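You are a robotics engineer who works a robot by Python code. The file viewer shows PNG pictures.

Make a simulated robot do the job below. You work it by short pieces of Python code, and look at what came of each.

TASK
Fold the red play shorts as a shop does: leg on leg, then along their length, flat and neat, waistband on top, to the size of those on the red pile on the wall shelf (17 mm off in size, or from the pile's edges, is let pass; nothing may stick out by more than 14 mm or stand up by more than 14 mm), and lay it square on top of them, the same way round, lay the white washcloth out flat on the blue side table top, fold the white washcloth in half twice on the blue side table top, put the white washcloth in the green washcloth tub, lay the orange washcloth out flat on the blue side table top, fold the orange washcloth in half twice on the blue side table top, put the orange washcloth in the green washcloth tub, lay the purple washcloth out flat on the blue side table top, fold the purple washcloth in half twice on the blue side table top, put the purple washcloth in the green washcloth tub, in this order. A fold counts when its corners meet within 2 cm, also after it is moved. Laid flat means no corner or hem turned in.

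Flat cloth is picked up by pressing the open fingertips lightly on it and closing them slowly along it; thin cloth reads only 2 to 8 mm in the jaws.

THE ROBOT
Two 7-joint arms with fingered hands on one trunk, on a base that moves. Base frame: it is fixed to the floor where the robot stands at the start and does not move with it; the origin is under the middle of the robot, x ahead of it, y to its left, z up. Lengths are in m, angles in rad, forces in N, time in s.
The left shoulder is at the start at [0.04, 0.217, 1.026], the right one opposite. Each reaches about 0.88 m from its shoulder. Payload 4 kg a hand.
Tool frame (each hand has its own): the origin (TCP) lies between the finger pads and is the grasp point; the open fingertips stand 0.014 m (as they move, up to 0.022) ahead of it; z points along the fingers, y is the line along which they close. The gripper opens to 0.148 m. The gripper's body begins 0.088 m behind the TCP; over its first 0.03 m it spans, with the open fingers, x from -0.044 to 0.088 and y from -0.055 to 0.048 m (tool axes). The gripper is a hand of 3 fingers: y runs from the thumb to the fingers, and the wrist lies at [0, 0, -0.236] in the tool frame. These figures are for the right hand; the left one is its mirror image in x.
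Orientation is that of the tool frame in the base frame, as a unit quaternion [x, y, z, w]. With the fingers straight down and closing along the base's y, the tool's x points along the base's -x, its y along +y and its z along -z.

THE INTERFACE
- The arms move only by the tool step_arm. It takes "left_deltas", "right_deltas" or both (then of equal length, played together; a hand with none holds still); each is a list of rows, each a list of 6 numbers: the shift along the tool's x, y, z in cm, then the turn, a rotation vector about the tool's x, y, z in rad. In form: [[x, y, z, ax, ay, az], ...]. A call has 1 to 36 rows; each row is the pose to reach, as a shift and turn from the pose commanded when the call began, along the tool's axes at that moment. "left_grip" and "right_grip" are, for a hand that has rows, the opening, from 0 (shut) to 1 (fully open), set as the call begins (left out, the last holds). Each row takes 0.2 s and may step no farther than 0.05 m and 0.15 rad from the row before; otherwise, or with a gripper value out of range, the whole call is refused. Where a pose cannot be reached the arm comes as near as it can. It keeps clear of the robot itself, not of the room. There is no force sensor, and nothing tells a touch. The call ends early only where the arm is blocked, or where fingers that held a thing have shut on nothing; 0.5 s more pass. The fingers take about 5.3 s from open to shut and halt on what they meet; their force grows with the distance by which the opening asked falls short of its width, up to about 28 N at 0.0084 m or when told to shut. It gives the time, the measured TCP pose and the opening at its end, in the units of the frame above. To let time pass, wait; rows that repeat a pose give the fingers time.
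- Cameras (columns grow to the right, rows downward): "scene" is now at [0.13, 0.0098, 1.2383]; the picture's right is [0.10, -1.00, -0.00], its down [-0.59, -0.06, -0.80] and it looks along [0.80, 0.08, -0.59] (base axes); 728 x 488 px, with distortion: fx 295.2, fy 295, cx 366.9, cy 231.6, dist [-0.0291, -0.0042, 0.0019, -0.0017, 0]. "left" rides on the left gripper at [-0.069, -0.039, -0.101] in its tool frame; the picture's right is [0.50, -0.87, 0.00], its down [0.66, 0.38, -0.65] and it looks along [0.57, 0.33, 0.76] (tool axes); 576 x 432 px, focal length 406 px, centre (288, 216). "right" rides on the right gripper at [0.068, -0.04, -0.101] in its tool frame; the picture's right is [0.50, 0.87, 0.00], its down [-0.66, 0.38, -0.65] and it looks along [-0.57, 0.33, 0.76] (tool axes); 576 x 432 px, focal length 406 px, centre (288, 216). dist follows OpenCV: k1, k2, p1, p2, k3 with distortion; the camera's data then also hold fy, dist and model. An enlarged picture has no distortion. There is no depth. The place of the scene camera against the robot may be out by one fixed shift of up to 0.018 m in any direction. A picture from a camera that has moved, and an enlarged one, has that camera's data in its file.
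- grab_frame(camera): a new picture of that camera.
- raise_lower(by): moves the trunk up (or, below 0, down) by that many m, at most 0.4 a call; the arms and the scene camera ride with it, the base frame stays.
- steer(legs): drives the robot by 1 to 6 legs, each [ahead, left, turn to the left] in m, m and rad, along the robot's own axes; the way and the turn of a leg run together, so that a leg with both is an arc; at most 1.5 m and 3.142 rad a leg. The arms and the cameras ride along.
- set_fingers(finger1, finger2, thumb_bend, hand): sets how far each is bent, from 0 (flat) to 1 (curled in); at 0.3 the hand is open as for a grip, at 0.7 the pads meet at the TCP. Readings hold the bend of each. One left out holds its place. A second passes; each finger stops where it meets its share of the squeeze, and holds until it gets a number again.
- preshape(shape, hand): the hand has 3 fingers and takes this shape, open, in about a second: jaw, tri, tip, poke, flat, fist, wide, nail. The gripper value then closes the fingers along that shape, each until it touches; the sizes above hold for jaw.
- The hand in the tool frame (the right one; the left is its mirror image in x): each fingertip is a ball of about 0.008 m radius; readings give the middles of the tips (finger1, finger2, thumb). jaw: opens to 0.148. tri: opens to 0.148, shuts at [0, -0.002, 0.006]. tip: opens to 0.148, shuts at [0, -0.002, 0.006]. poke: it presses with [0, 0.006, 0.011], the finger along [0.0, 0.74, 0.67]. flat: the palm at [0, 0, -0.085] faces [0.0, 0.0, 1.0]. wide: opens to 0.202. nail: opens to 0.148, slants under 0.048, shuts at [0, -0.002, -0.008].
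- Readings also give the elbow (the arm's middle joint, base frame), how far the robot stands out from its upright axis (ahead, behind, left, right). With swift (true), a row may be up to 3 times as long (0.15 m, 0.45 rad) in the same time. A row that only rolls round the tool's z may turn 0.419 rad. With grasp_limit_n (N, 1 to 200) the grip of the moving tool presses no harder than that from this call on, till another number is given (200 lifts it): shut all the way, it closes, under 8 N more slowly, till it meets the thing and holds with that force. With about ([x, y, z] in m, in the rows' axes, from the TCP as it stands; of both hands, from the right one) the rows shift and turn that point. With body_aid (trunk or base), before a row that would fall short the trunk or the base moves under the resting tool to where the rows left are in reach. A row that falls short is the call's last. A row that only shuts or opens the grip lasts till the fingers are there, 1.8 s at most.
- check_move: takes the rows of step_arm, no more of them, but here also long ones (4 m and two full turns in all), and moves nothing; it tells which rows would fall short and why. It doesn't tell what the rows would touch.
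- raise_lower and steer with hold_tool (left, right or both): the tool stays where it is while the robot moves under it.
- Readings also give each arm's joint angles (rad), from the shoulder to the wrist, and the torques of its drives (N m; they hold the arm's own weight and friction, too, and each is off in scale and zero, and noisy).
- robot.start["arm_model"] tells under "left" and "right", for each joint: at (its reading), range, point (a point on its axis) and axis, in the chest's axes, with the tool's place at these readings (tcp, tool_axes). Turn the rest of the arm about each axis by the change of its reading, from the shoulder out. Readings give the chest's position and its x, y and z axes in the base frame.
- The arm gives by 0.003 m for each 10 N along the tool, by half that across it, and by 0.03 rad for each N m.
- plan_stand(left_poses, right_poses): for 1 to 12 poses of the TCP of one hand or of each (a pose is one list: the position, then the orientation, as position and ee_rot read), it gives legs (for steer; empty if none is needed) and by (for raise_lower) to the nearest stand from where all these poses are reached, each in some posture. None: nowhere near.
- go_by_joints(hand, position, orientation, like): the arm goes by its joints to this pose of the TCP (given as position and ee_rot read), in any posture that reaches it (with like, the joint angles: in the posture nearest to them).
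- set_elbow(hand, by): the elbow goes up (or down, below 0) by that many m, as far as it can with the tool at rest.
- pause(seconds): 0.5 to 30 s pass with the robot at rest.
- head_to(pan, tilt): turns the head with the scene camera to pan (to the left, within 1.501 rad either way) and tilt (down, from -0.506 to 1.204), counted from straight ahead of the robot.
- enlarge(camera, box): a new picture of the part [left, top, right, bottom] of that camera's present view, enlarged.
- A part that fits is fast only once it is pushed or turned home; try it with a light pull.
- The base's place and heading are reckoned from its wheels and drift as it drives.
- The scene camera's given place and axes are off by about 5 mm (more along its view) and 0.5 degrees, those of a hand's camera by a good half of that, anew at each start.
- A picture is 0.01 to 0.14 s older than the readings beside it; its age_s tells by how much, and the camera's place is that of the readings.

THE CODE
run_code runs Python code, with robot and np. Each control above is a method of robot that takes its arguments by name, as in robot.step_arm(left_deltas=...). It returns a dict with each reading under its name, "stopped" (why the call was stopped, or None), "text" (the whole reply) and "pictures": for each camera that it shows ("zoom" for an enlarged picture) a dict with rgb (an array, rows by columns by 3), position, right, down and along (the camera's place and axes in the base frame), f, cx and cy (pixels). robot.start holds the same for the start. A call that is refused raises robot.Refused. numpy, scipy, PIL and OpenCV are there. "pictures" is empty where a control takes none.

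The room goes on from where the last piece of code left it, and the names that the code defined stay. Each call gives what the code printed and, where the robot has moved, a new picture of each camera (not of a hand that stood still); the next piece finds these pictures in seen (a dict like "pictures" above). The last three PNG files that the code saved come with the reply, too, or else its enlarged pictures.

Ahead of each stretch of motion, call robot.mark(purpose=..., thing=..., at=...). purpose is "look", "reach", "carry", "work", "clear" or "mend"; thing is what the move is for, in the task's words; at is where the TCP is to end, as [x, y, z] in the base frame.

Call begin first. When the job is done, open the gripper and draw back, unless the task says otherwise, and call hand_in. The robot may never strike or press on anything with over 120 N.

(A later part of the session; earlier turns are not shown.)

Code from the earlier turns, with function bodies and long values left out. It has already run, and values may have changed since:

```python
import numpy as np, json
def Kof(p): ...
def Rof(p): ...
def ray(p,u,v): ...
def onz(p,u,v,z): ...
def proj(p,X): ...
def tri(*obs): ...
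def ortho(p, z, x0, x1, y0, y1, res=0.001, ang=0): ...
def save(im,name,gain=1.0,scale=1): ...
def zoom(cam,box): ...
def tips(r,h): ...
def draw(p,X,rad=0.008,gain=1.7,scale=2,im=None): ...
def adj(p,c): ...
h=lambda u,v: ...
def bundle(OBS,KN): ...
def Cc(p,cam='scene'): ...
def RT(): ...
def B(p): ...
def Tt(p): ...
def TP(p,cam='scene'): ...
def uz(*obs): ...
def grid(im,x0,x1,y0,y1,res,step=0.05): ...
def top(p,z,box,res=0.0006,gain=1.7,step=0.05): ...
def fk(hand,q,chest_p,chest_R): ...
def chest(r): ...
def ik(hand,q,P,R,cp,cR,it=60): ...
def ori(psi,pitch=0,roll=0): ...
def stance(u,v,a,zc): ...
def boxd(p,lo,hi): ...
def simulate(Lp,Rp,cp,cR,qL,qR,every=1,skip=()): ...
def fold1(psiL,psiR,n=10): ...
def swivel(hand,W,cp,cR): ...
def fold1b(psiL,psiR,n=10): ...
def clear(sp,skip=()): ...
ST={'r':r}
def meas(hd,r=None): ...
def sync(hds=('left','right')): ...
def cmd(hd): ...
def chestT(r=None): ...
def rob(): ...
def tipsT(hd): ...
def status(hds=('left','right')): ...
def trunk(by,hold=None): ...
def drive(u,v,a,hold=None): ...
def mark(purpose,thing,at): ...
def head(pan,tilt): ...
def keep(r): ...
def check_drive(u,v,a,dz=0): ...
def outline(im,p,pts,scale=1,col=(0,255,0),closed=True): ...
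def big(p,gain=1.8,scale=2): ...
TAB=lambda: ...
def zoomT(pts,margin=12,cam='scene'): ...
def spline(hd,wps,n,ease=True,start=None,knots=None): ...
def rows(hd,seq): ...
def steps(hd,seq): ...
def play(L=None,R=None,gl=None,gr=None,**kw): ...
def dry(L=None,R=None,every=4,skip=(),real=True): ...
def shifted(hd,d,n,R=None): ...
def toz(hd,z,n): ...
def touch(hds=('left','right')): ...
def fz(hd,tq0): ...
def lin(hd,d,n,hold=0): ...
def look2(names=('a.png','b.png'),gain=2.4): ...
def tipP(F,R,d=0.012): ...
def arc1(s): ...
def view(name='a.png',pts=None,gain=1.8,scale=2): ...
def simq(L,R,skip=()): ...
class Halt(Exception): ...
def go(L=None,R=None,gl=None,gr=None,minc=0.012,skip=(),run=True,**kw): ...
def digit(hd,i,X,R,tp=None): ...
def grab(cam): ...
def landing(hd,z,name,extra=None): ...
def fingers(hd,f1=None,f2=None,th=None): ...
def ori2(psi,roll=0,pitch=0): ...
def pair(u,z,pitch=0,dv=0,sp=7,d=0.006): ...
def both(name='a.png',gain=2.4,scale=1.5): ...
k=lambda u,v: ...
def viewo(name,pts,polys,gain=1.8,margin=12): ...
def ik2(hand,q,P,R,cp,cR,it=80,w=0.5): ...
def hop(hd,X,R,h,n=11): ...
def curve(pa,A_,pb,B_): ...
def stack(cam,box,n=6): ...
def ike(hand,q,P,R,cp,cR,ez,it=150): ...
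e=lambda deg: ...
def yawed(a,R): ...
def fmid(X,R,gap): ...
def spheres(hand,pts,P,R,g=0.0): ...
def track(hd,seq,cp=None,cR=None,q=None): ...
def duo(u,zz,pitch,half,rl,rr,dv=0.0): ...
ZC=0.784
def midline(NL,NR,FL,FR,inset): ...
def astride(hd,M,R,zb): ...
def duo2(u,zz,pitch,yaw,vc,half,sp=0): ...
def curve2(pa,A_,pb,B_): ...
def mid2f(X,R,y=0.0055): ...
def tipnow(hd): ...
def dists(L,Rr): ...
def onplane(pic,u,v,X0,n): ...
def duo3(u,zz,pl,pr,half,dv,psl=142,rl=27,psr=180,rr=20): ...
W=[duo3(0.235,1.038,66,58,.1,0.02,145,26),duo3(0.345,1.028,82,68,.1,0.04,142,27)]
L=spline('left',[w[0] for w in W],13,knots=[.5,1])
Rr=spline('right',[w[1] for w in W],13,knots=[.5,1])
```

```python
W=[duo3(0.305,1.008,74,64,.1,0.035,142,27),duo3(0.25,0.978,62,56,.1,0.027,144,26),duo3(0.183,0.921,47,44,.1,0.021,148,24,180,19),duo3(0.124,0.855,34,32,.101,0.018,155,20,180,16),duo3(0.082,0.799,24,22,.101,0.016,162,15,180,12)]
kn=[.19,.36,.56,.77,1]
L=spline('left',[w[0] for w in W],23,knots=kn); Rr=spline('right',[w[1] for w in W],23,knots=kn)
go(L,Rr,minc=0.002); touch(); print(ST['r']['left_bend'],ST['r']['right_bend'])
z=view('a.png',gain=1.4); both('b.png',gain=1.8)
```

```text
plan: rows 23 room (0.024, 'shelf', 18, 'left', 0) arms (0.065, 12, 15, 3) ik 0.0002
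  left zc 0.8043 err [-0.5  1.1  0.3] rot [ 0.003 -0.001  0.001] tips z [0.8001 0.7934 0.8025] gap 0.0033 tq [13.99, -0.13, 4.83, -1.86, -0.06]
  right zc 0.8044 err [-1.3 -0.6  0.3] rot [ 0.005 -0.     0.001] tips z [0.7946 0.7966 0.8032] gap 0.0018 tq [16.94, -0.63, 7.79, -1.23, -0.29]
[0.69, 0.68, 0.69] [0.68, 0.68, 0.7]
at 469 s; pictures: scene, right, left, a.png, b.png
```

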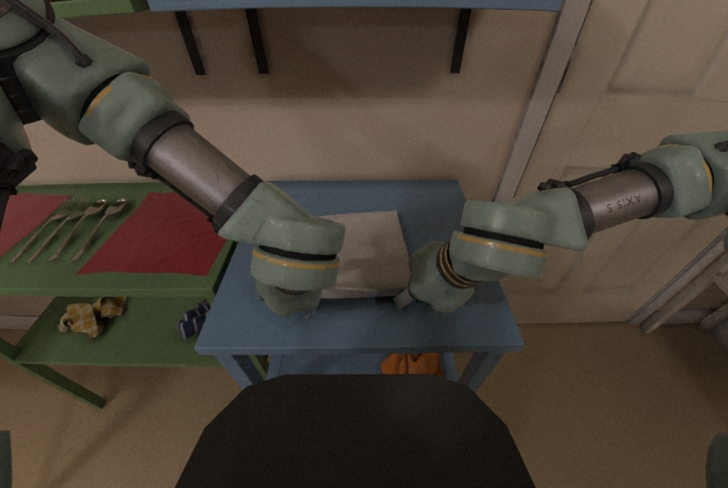

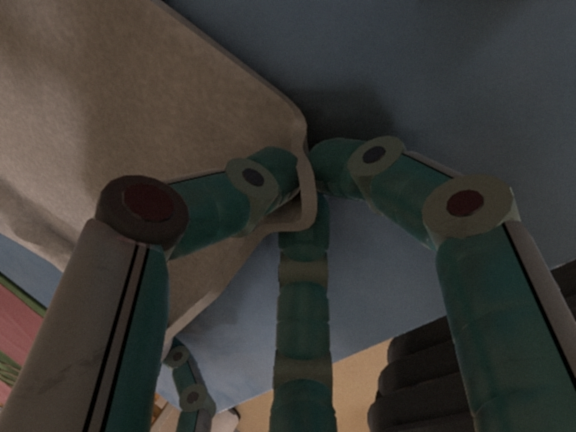

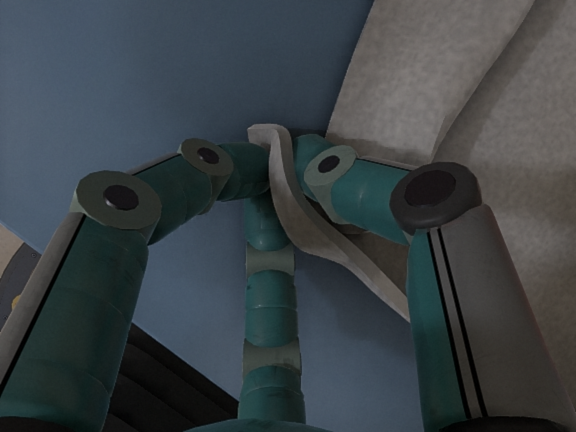

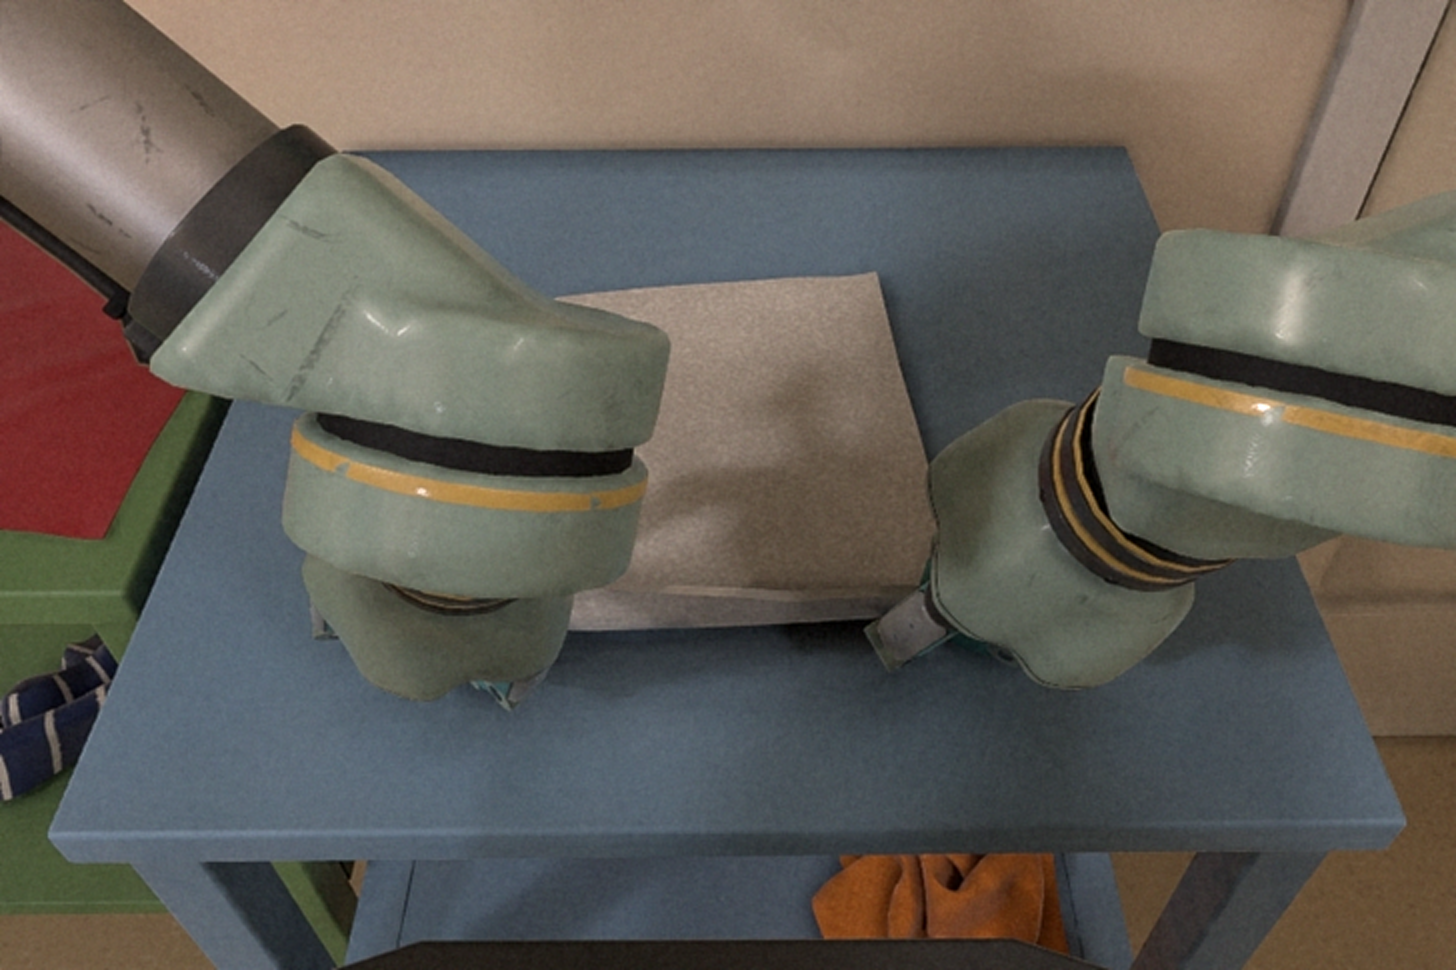

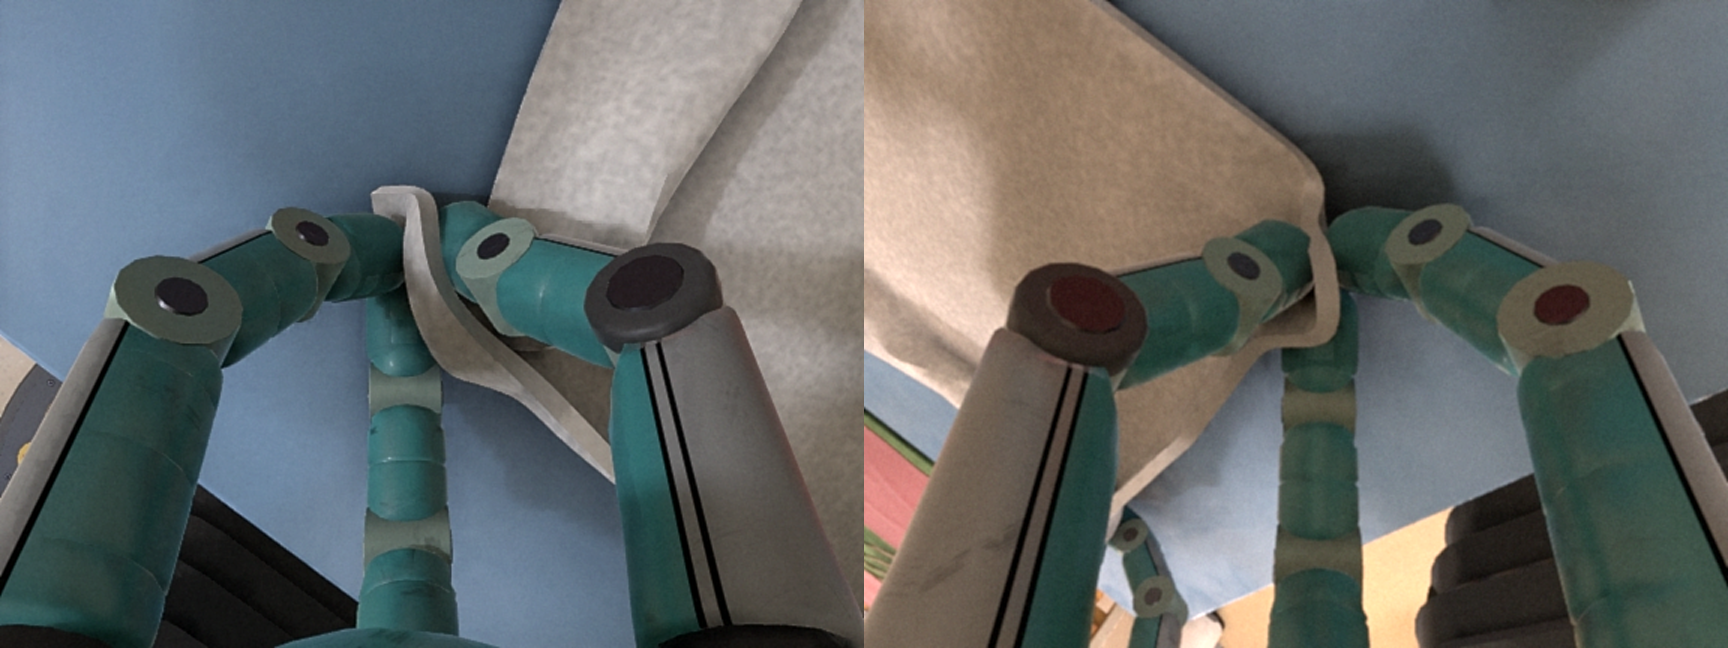

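```python
W=[duo3(0.060,0.802,15,14,.107,0.017,170,9,180,9),duo3(0.060,0.826,12,12,.113,0.017,176,2,180,7),duo3(0.10,0.875,6,6,.135,0.017,180,-8,180,8)]
kn=[.42,.66,1]
L=spline('left',[w[0] for w in W],15,knots=kn); Rr=spline('right',[w[1] for w in W],15,knots=kn)
mark('clear','white washcloth',W[-1][1][0])
go(L,Rr,gl=0.04,gr=0.04,minc=0.002); status()
z=view('a.png',gain=1.4); both('b.png',gain=1.8)
```

```text
plan: rows 15 room (0.072, 'top', 15, 'left', 0) arms (0.081, 12, 12, 0) ik 0.0002
left tcp [0.0991 0.1529 0.8813] err mm [-0.3  0.1  0.4] rot 0.006 gap 0.0392 bend [0.59, 0.59, 0.6] 
   q [2.147, 0.731, -1.927, 2.131, -1.679, 1.466, 0.876] elb [-0.033  0.442  1.153] (0.116, 'shelf', 12)
right tcp [ 0.0989 -0.1192  0.8813] err mm [-0.5 -0.4  0.4] rot 0.002 gap 0.04 bend [0.59, 0.59, 0.59] 
   q [2.021, 0.675, -1.759, 2.112, -1.768, 1.58, 0.92] elb [-0.01  -0.419  1.131] (0.116, 'shelf', 12)
arms 0.202 t 473.0 chest z 1.0029 robot [-0.3233 -0.0019 -0.004 ] stopped None
at 473 s; pictures: scene, right, left, a.png, b.png
```

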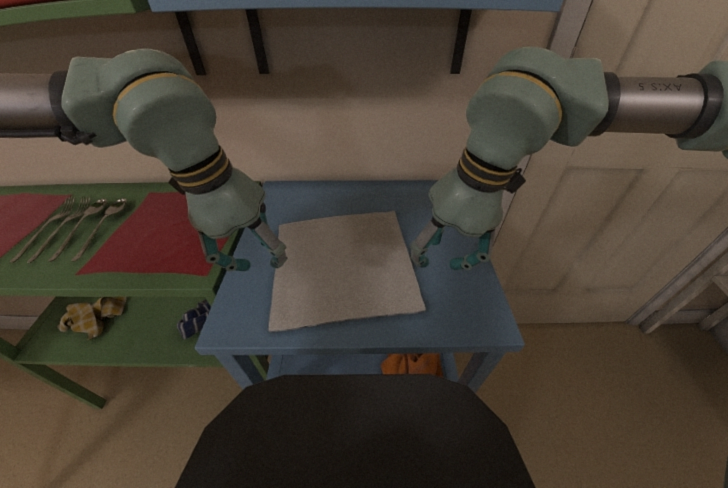

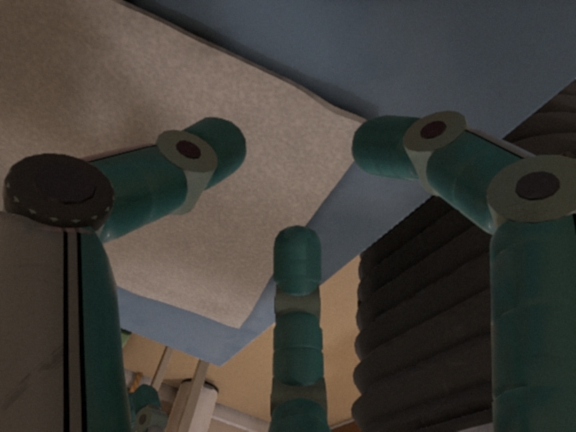

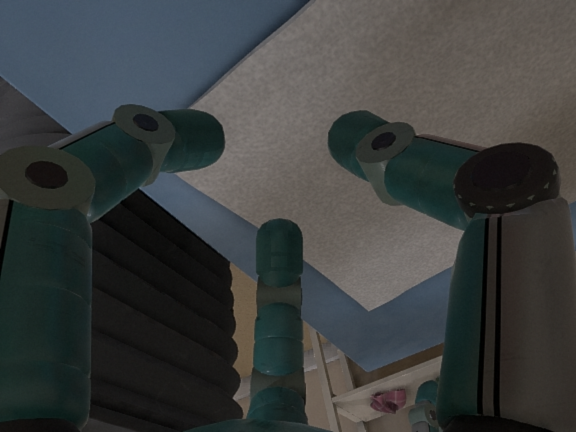

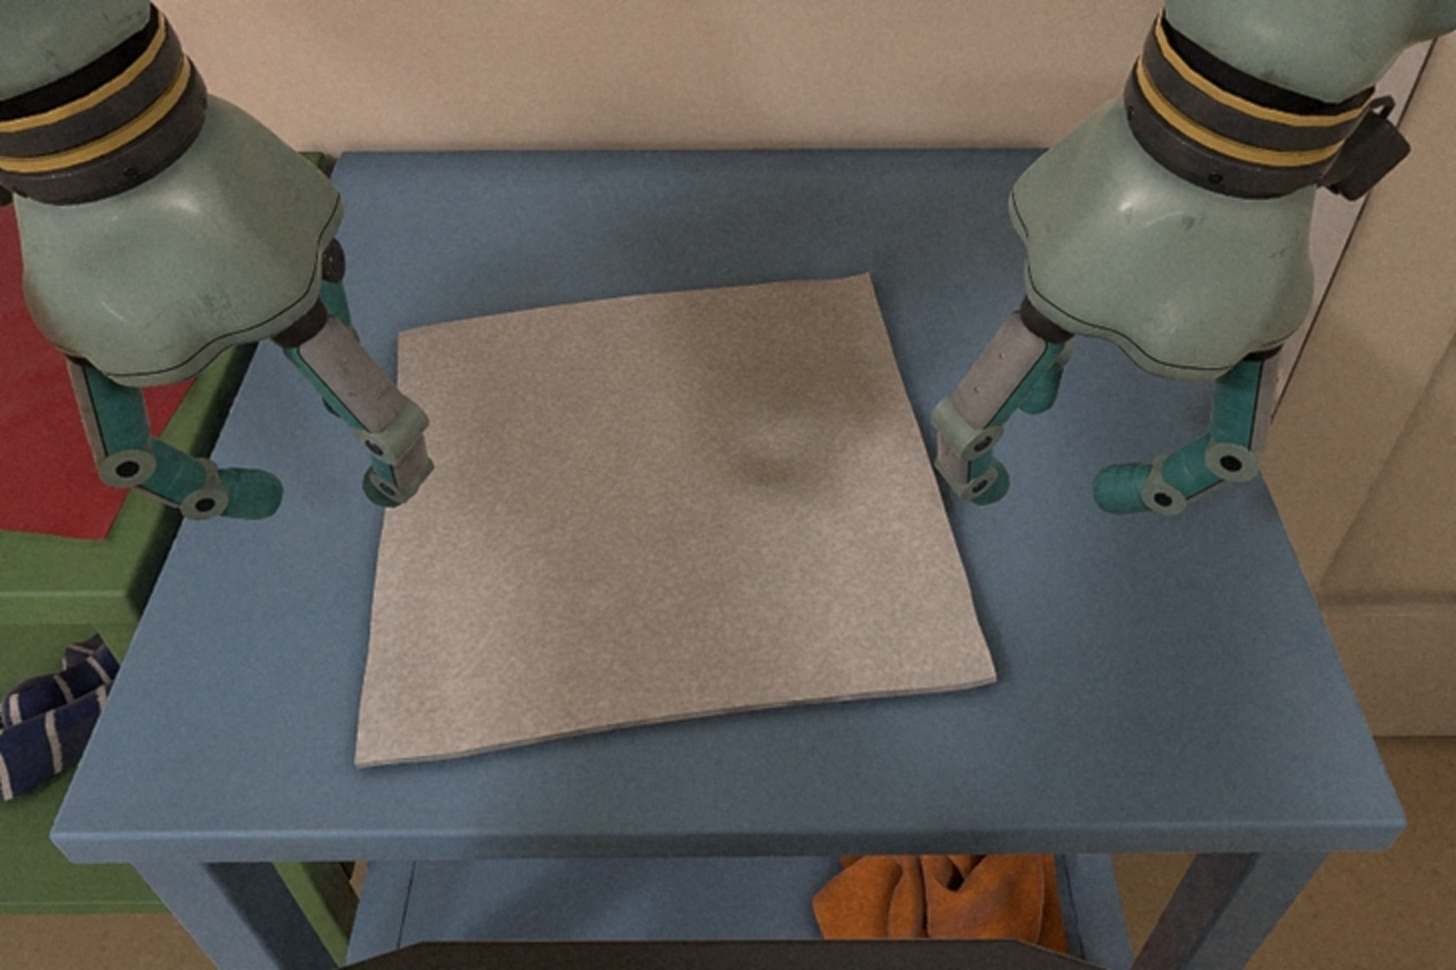

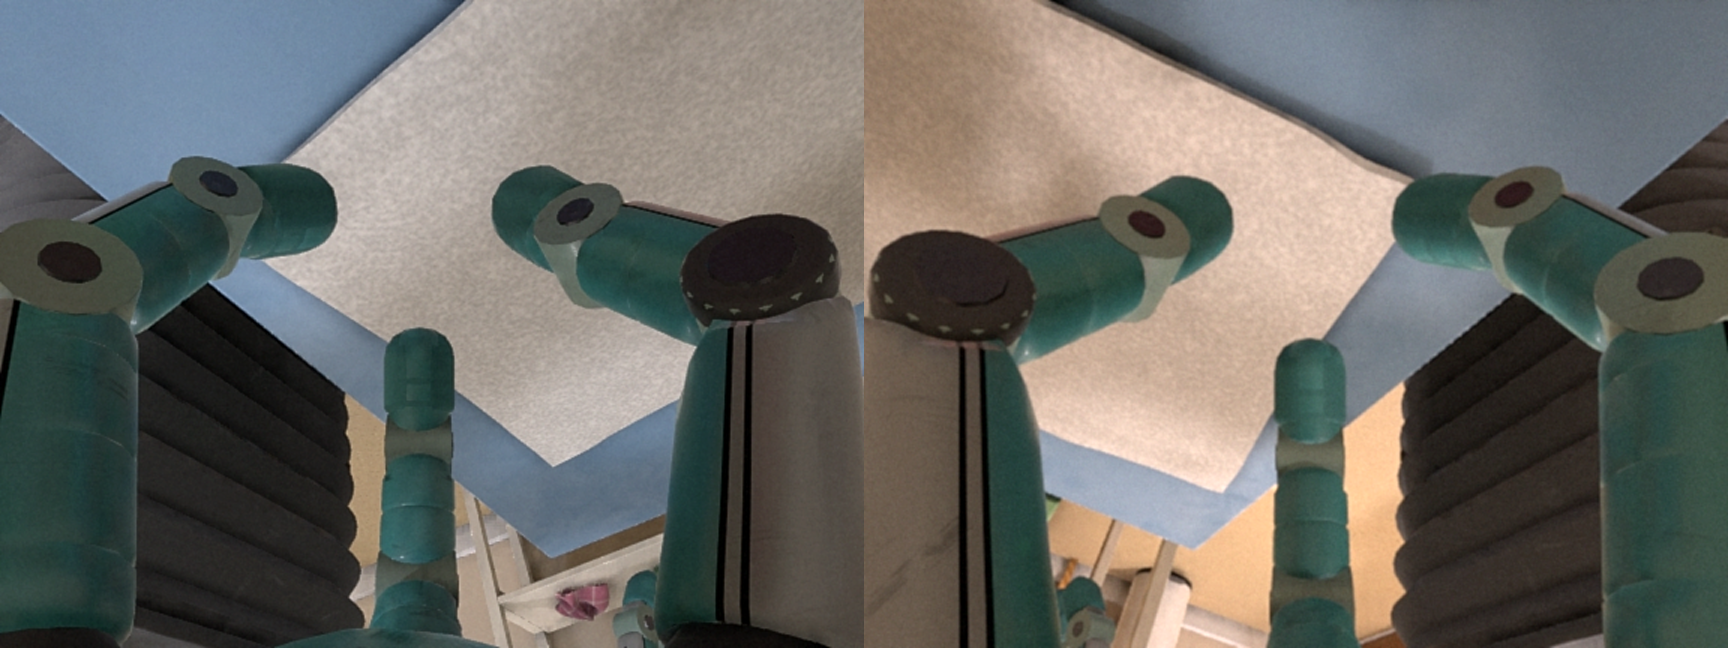

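```python
NL,NR,FL,FR=[onz(z,*h(*p),ZC) for p in[(355,764),(996,679),(398,332),(868,274)]]
print(NL,NR,FL,FR,[round(float(np.linalg.norm(a-b)),4) for a,b in((NL,NR),(FL,FR),(NL,FL),(NR,FR),(NL,FR),(NR,FL))])
Rq=TP(grab('right'),'right'); Lq=TP(grab('left'),'left')
print('NR by left cam',onz(Lq,*k(553,466),ZC),'NL by right cam',onz(Rq,*k(1223-864,492),ZC))
ML,MR,ang=midline(NL,NR,FL,FR,0.04); print(ML,MR,ang)
save(top(z,ZC,(-0.02,0.36,-0.2,0.22)),'a.png')
```

```text
[0.0227 0.1454 0.784 ] [ 0.0574 -0.1067  0.784 ] [0.2697 0.1801 0.784 ] [ 0.3159 -0.0743  0.784 ] [0.2545, 0.2586, 0.2494, 0.2604, 0.3664, 0.3568]
NR by left cam [ 0.059  -0.1091  0.784 ] NL by right cam [0.021  0.1482 0.784 ]
[0.1525 0.1233 0.784 ] [ 0.1803 -0.051   0.784 ] 9.072159578993876
at 473 s; pictures: a.png
```

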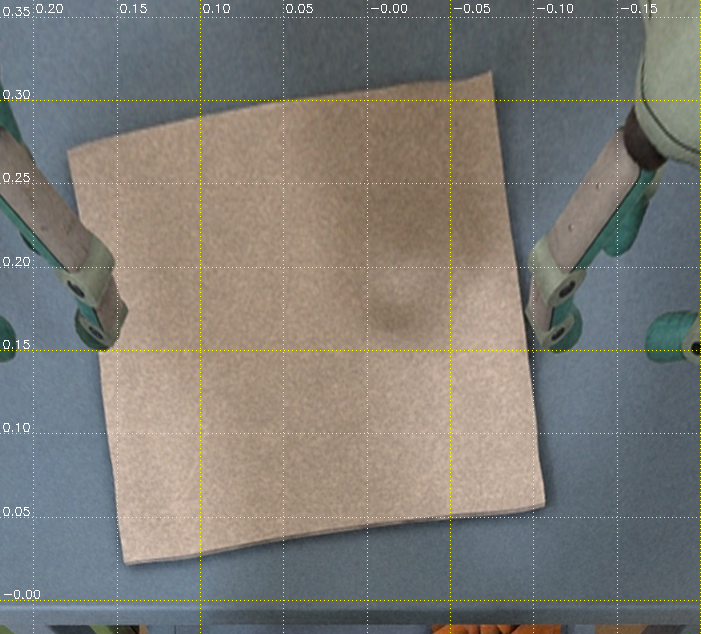

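```python
ML=ML+0.005*e(ang); MR=MR+0.005*e(ang)
mark('reach','white washcloth',[MR[0]-0.02,MR[1],0.795])
fingers('left',0.685,0.685,0.50); fingers('right',0.685,0.685,0.50)
print(ST['r']['left_fingertips'],ST['r']['right_fingertips'])
Rm=ori(180+ang)
gL=astride('left',ML,Rm,0.7888); gR=astride('right',MR,Rm,0.7888)
up=lambda g,d:(g[0]+np.array([0,0,d]),g[1])
L=spline('left',[up(gL,0.03),gL],10,knots=[.6,1]); Rr=spline('right',[up(gR,0.03),gR],10,knots=[.6,1])
go(L,Rr,minc=-0.01); touch(); print(tipsT('left'),tipsT('right'))
both('b.png',gain=1.8)
```

```text
[[-0.0106, 0.0061, 0.006], [0.0095, 0.006, 0.0066], [0.0004, -0.0445, 0.0061]] [[0.01, 0.0062, 0.0056], [-0.0104, 0.0058, 0.0055], [0.0007, -0.0451, 0.0055]]
plan: rows 10 room (0.068, 'shelf', 12, 'right', 4) arms (0.066, 12, 12, 5) ik 0.0002
  left zc 0.7948 err [-0.4  0.4  2.4] rot [ 0.002 -0.004 -0.001] tips z [0.7912 0.7906 0.7917] gap 0.0363 tq [15.06, -1.2, 5.38, -1.9, -0.04]
  right zc 0.7948 err [-0.9  0.8  2.4] rot [ 0.002 -0.004 -0.001] tips z [0.7916 0.7917 0.7919] gap 0.0365 tq [20.47, 0.4, 7.35, -1.84, 0.11]
[[0.1304 0.1309 0.7912]
 [0.1337 0.1111 0.7906]
 [0.183  0.1279 0.7917]] [[ 0.1605 -0.0631  0.7916]
 [ 0.1577 -0.0429  0.7917]
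 [ 0.2097 -0.0459  0.7919]]
at 477 s; pictures: scene, right, left, b.png
```

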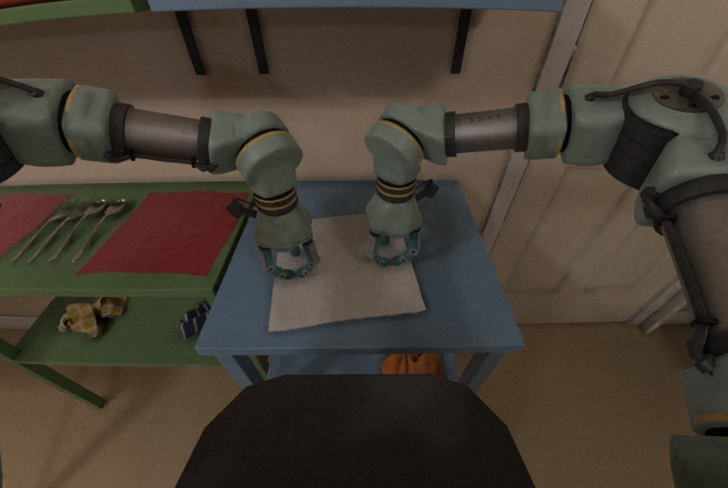

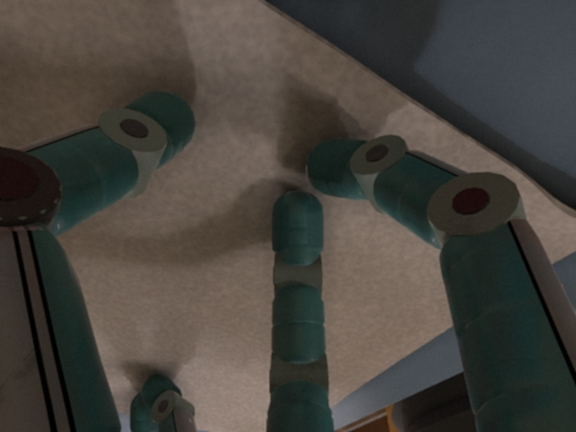

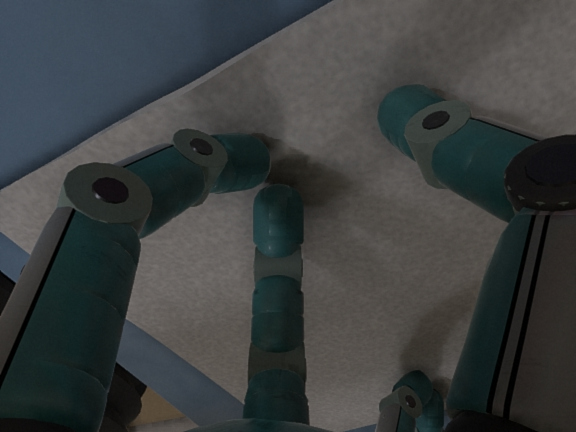

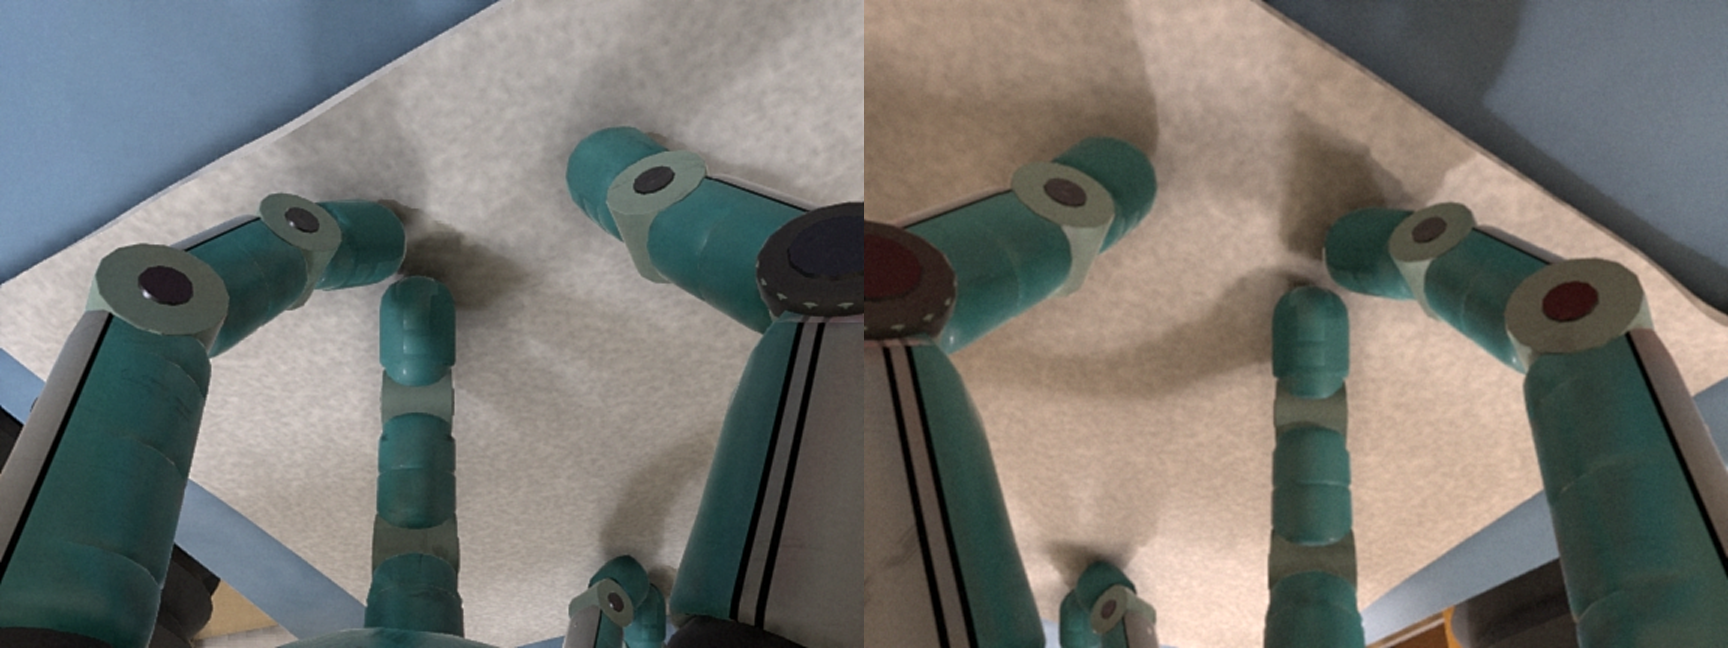

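```python
mark('work','white washcloth',[0.097,-0.24,0.805])
fingers('left',None,None,0.60); fingers('right',0.71,0.71,0.73); fingers('left',0.71,0.71,0.73)
for hd in('left','right'): print(ST['r'][hd+'_bend'],ST['r'][hd+'_finger_gap'],ST['r'][hd+'_fingertips'])
touch()
z=view('a.png',gain=1.4); both('b.png',gain=1.8)
```

```text
[0.69, 0.69, 0.69] 0.0042 [[-0.0071, 0.0054, 0.0053], [0.0067, 0.0067, 0.0058], [-0.0005, -0.0116, 0.0075]]
[0.69, 0.7, 0.69] 0.0048 [[0.0074, 0.0083, 0.0055], [-0.0057, 0.0072, 0.0051], [0.0006, -0.0119, 0.0074]]
  left zc 0.7948 err [1.  0.4 3. ] rot [ 0.002 -0.008 -0.001] tips z [0.7925 0.7919 0.7904] gap 0.0042 tq [14.44, -1.33, 4.76, -0.91, 0.52]
  right zc 0.7948 err [-0.2  0.9  2.6] rot [ 0.005 -0.006  0.   ] tips z [0.7918 0.7923 0.7901] gap 0.0048 tq [19.81, 0.21, 6.81, -1.67, 0.46]
at 480 s; pictures: scene, right, left, a.png, b.png
```

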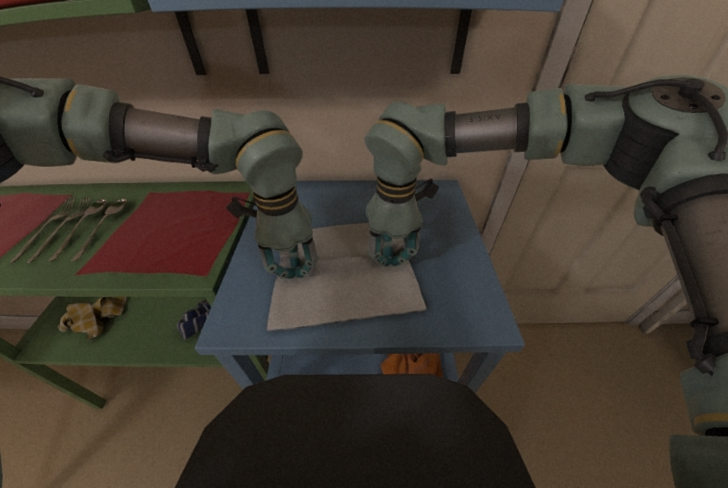

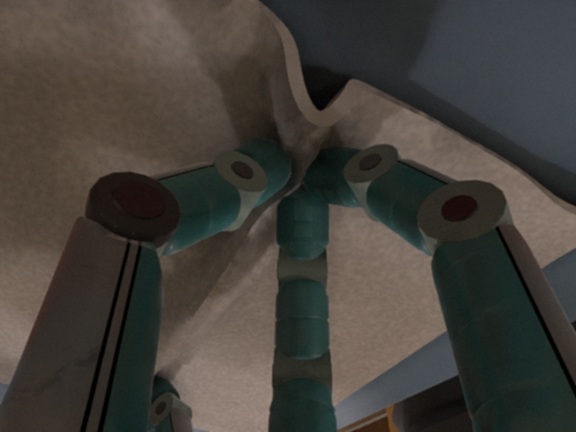

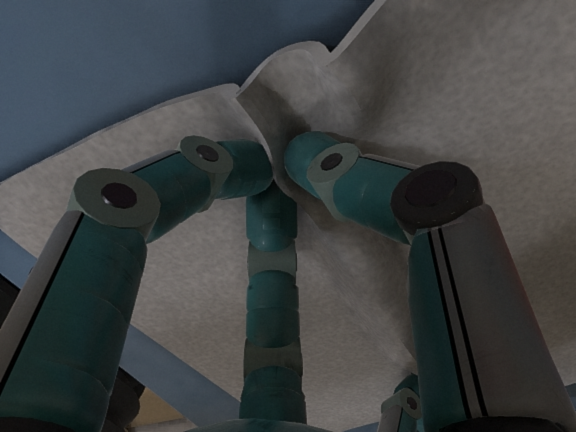

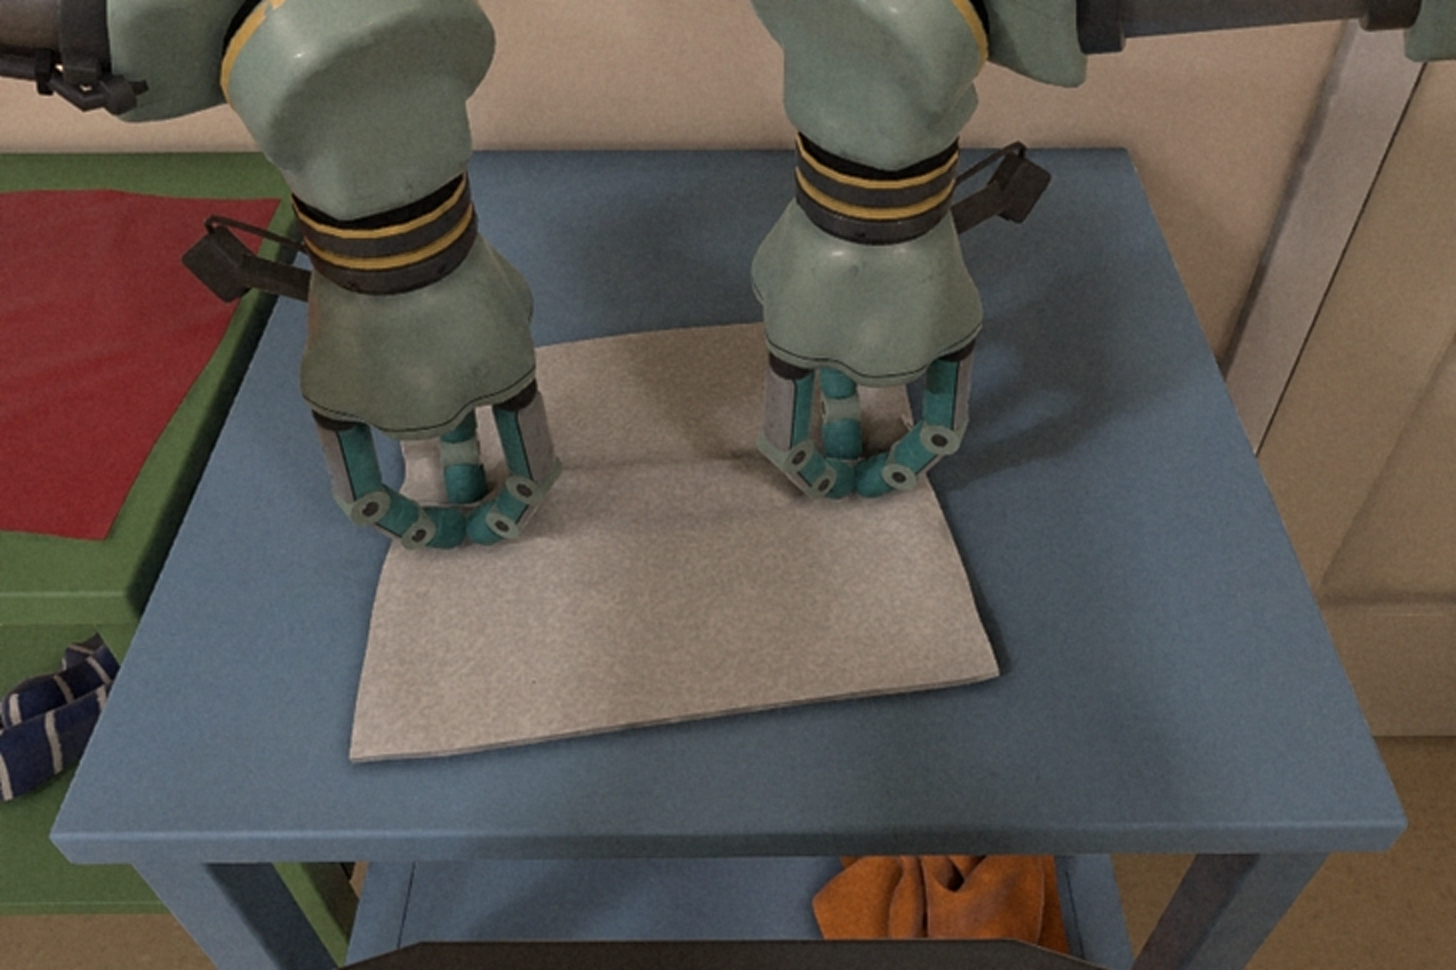

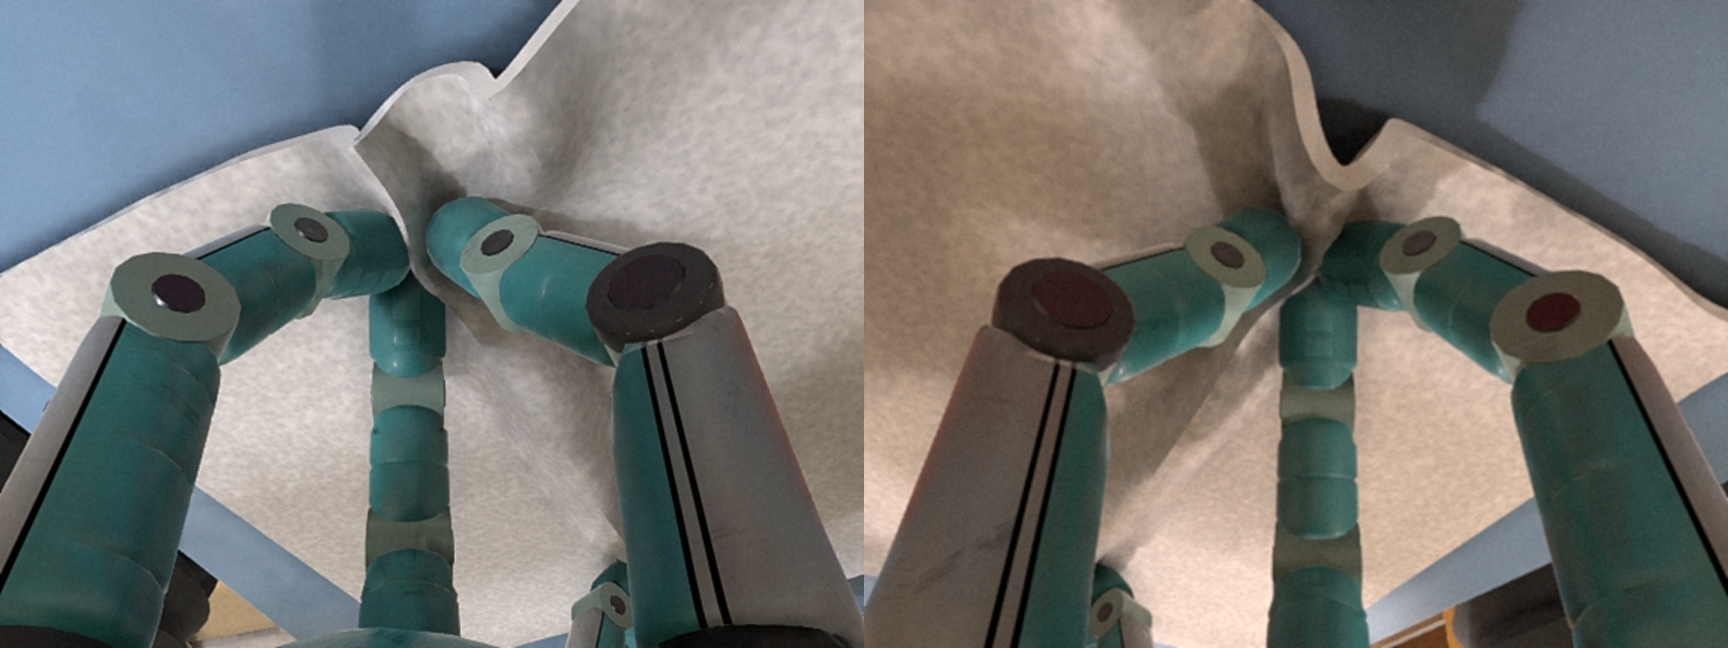

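```python
pl,pr=tipnow('left'),tipnow('right'); c0=(pl+pr)/2; hf=np.linalg.norm(pl-pr)/2; print(c0,hf)
VC=-0.151
W=[duo2(c0[0]+0.001,0.812,2,ang,c0[1],hf),duo2(0.165,0.875,12,ang-1,c0[1]-0.004,hf),duo2(0.192,0.932,23,5,-0.03,hf),duo2(0.238,0.93,31,0,VC,hf)]
kn=[.14,.36,.6,1]
L=spline('left',[w[0] for w in W],21,knots=kn); Rr=spline('right',[w[1] for w in W],21,knots=kn)
go(L+[L[-1]],Rr+[Rr[-1]],minc=-0.01); touch()
z=view('a.png',[np.array([0.2,a,zz]) for a in(-0.34,0.03) for zz in(0.74,0.98)],gain=1.5); both('b.png',gain=1.8)
```

```text
[0.1522 0.034  0.7888] 0.08806692118677273
plan: rows 22 room (0.064, 'shelf', 12, 'right', 7) arms (0.066, 12, 12, 0) ik 0.0002
  left zc 0.9351 err [-0.3 -0.9  0.6] rot [-0.    -0.002 -0.001] tips z [0.9284 0.9273 0.9349] gap 0.004 tq [17.01, 3.53, 5.49, -3.52, -0.52]
  right zc 0.9351 err [-0.5 -0.7  0.4] rot [ 0.003  0.001 -0.003] tips z [0.9256 0.9274 0.935 ] gap 0.0046 tq [18.13, -2.72, 8.87, -3.4, -0.45]
at 486 s; pictures: scene, right, left, a.png, b.png
```

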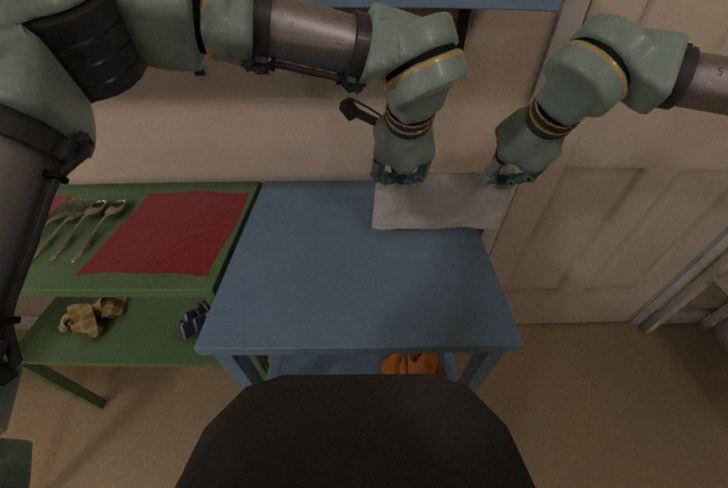

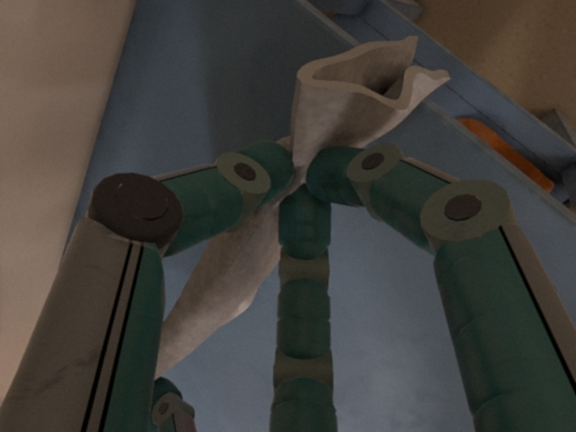

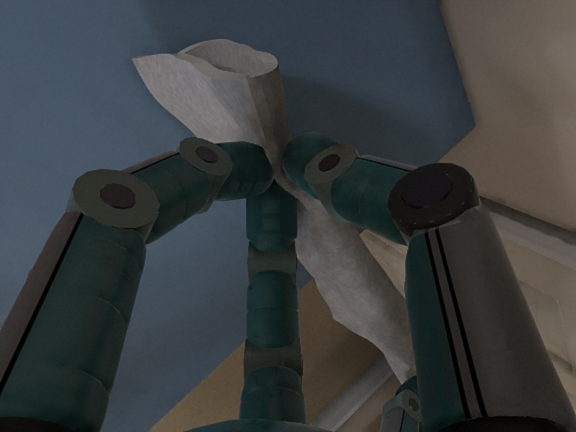

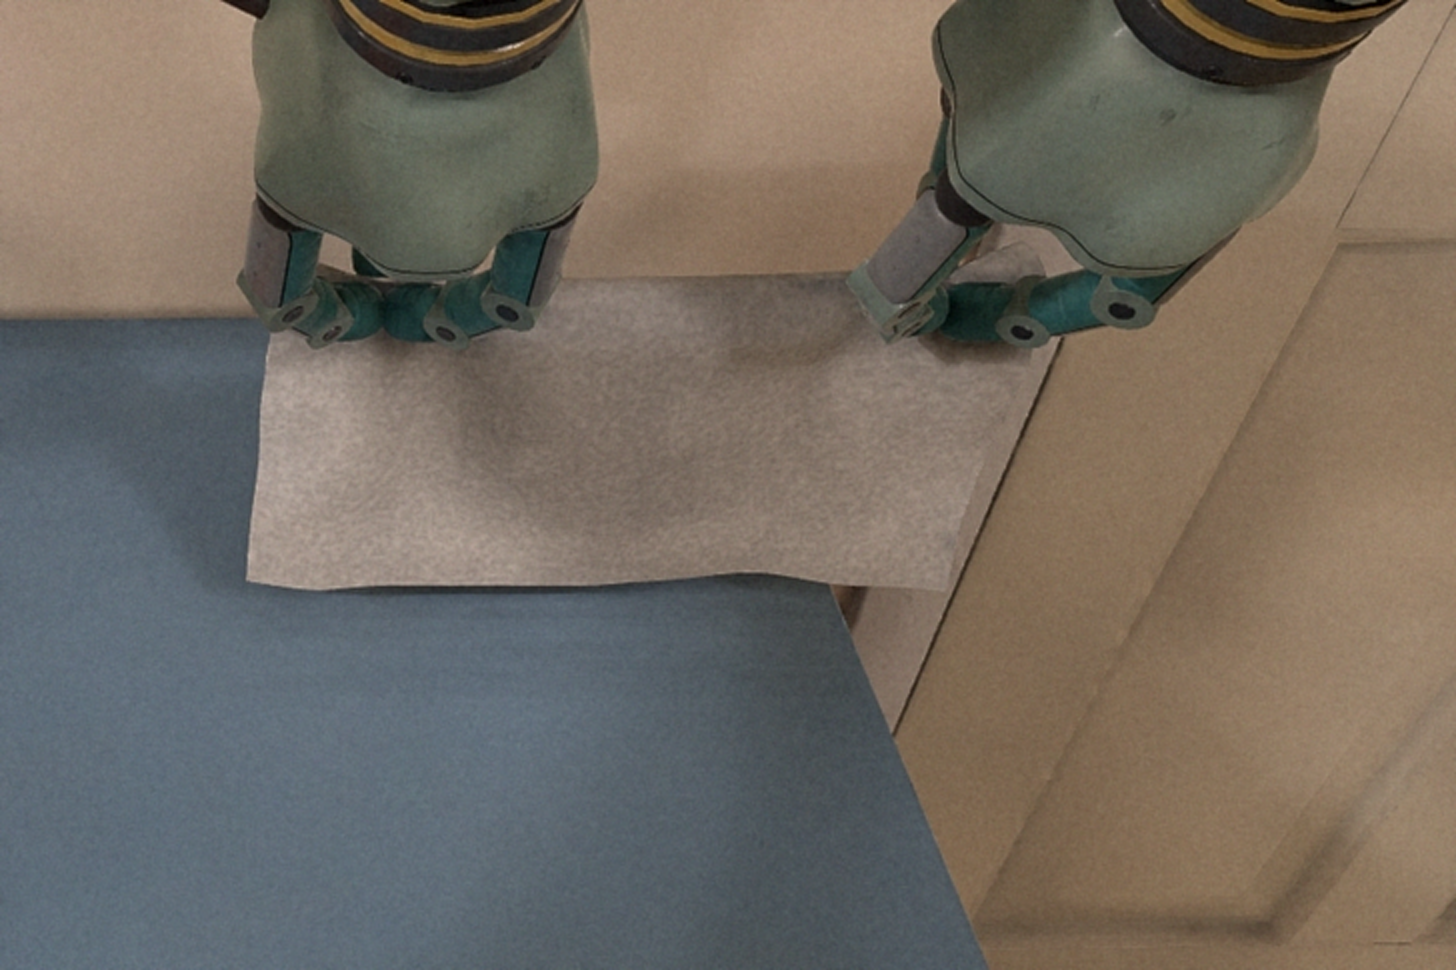

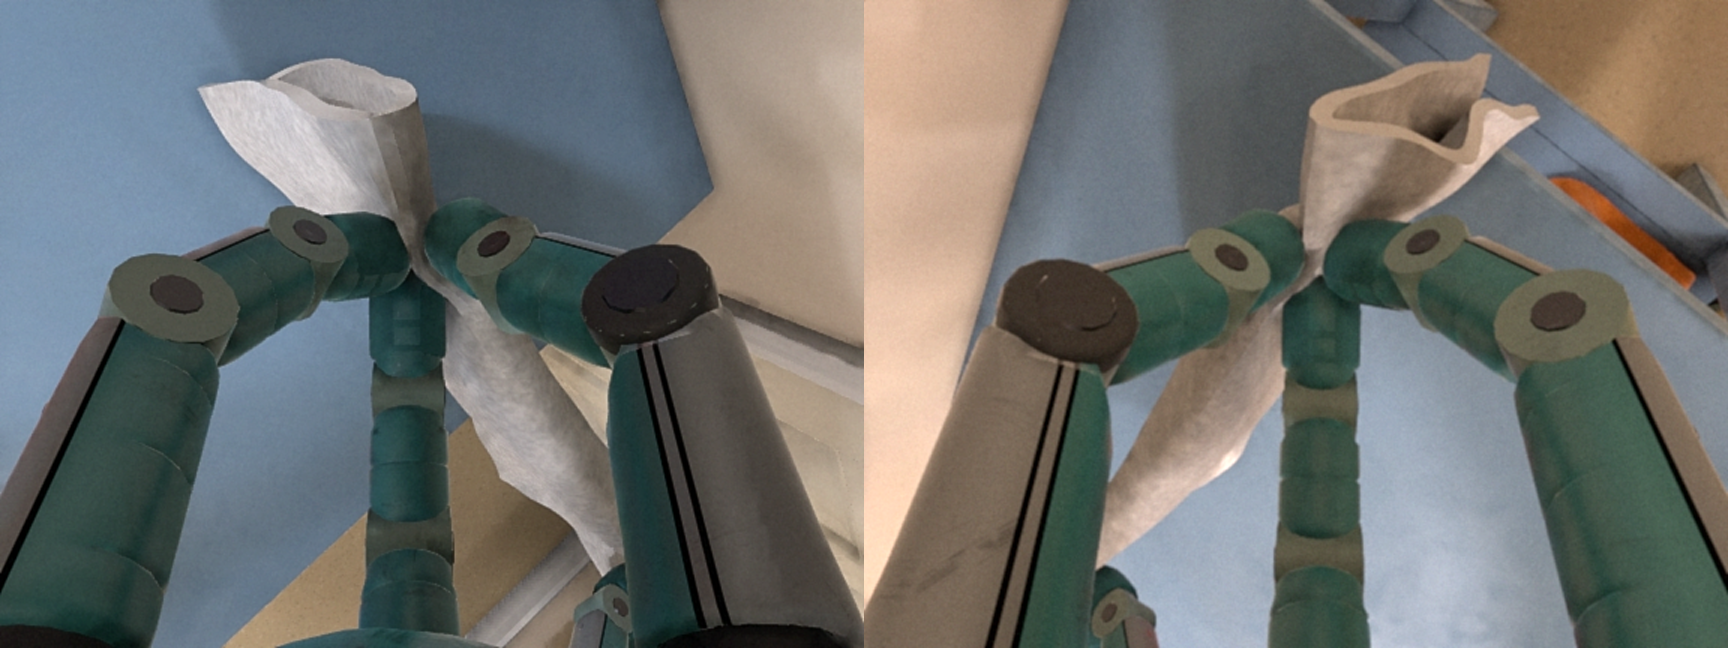

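```python
Rq=TP(grab('right'),'right'); Lq=TP(grab('left'),'left')
cr=tri((z,*h(948,590)),(Rq,*k(1538-864,115))); cl=tri((z,*h(247,580)),(Lq,*k(198,88))); print(cr,cl)
dv=float(np.clip(-0.278-cr[0][1],-0.01,0.01)); VC2=VC+dv; print(VC2)
W=[duo2(0.232,0.916,31,0,VC2,hf),duo2(0.203,0.896,30,0,VC2,hf),duo2(0.152,0.858,28,0,VC2,hf),duo2(0.097,0.801,26,0,VC2,hf)]
kn=[.16,.38,.65,1]
L=spline('left',[w[0] for w in W],16,knots=kn); Rr=spline('right',[w[1] for w in W],16,knots=kn)
go(L,Rr,minc=-0.01); touch(); both('b.png',gain=1.8)
```

```text
(array([ 0.2252, -0.2771,  0.8091]), [0.001, 0.001]) (array([ 0.2361, -0.0221,  0.8058]), [0.0001, 0.0001])
-0.15194951773273066
plan: rows 16 room (0.068, 'shelf', 12, 'left', 0) arms (0.066, 12, 12, 0) ik 0.0005
  left zc 0.8064 err [-0.5  1.   0.8] rot [ 0.004 -0.002 -0.001] tips z [0.8001 0.799  0.8053] gap 0.004 tq [14.44, 2.2, 5.63, -2.14, -0.23]
  right zc 0.8064 err [-1.1  0.3  0.5] rot [ 0.004  0.001 -0.002] tips z [0.7972 0.7992 0.8053] gap 0.0046 tq [13.6, -1.62, 7.17, -0.43, -0.42]
at 489 s; pictures: scene, right, left, b.png
```

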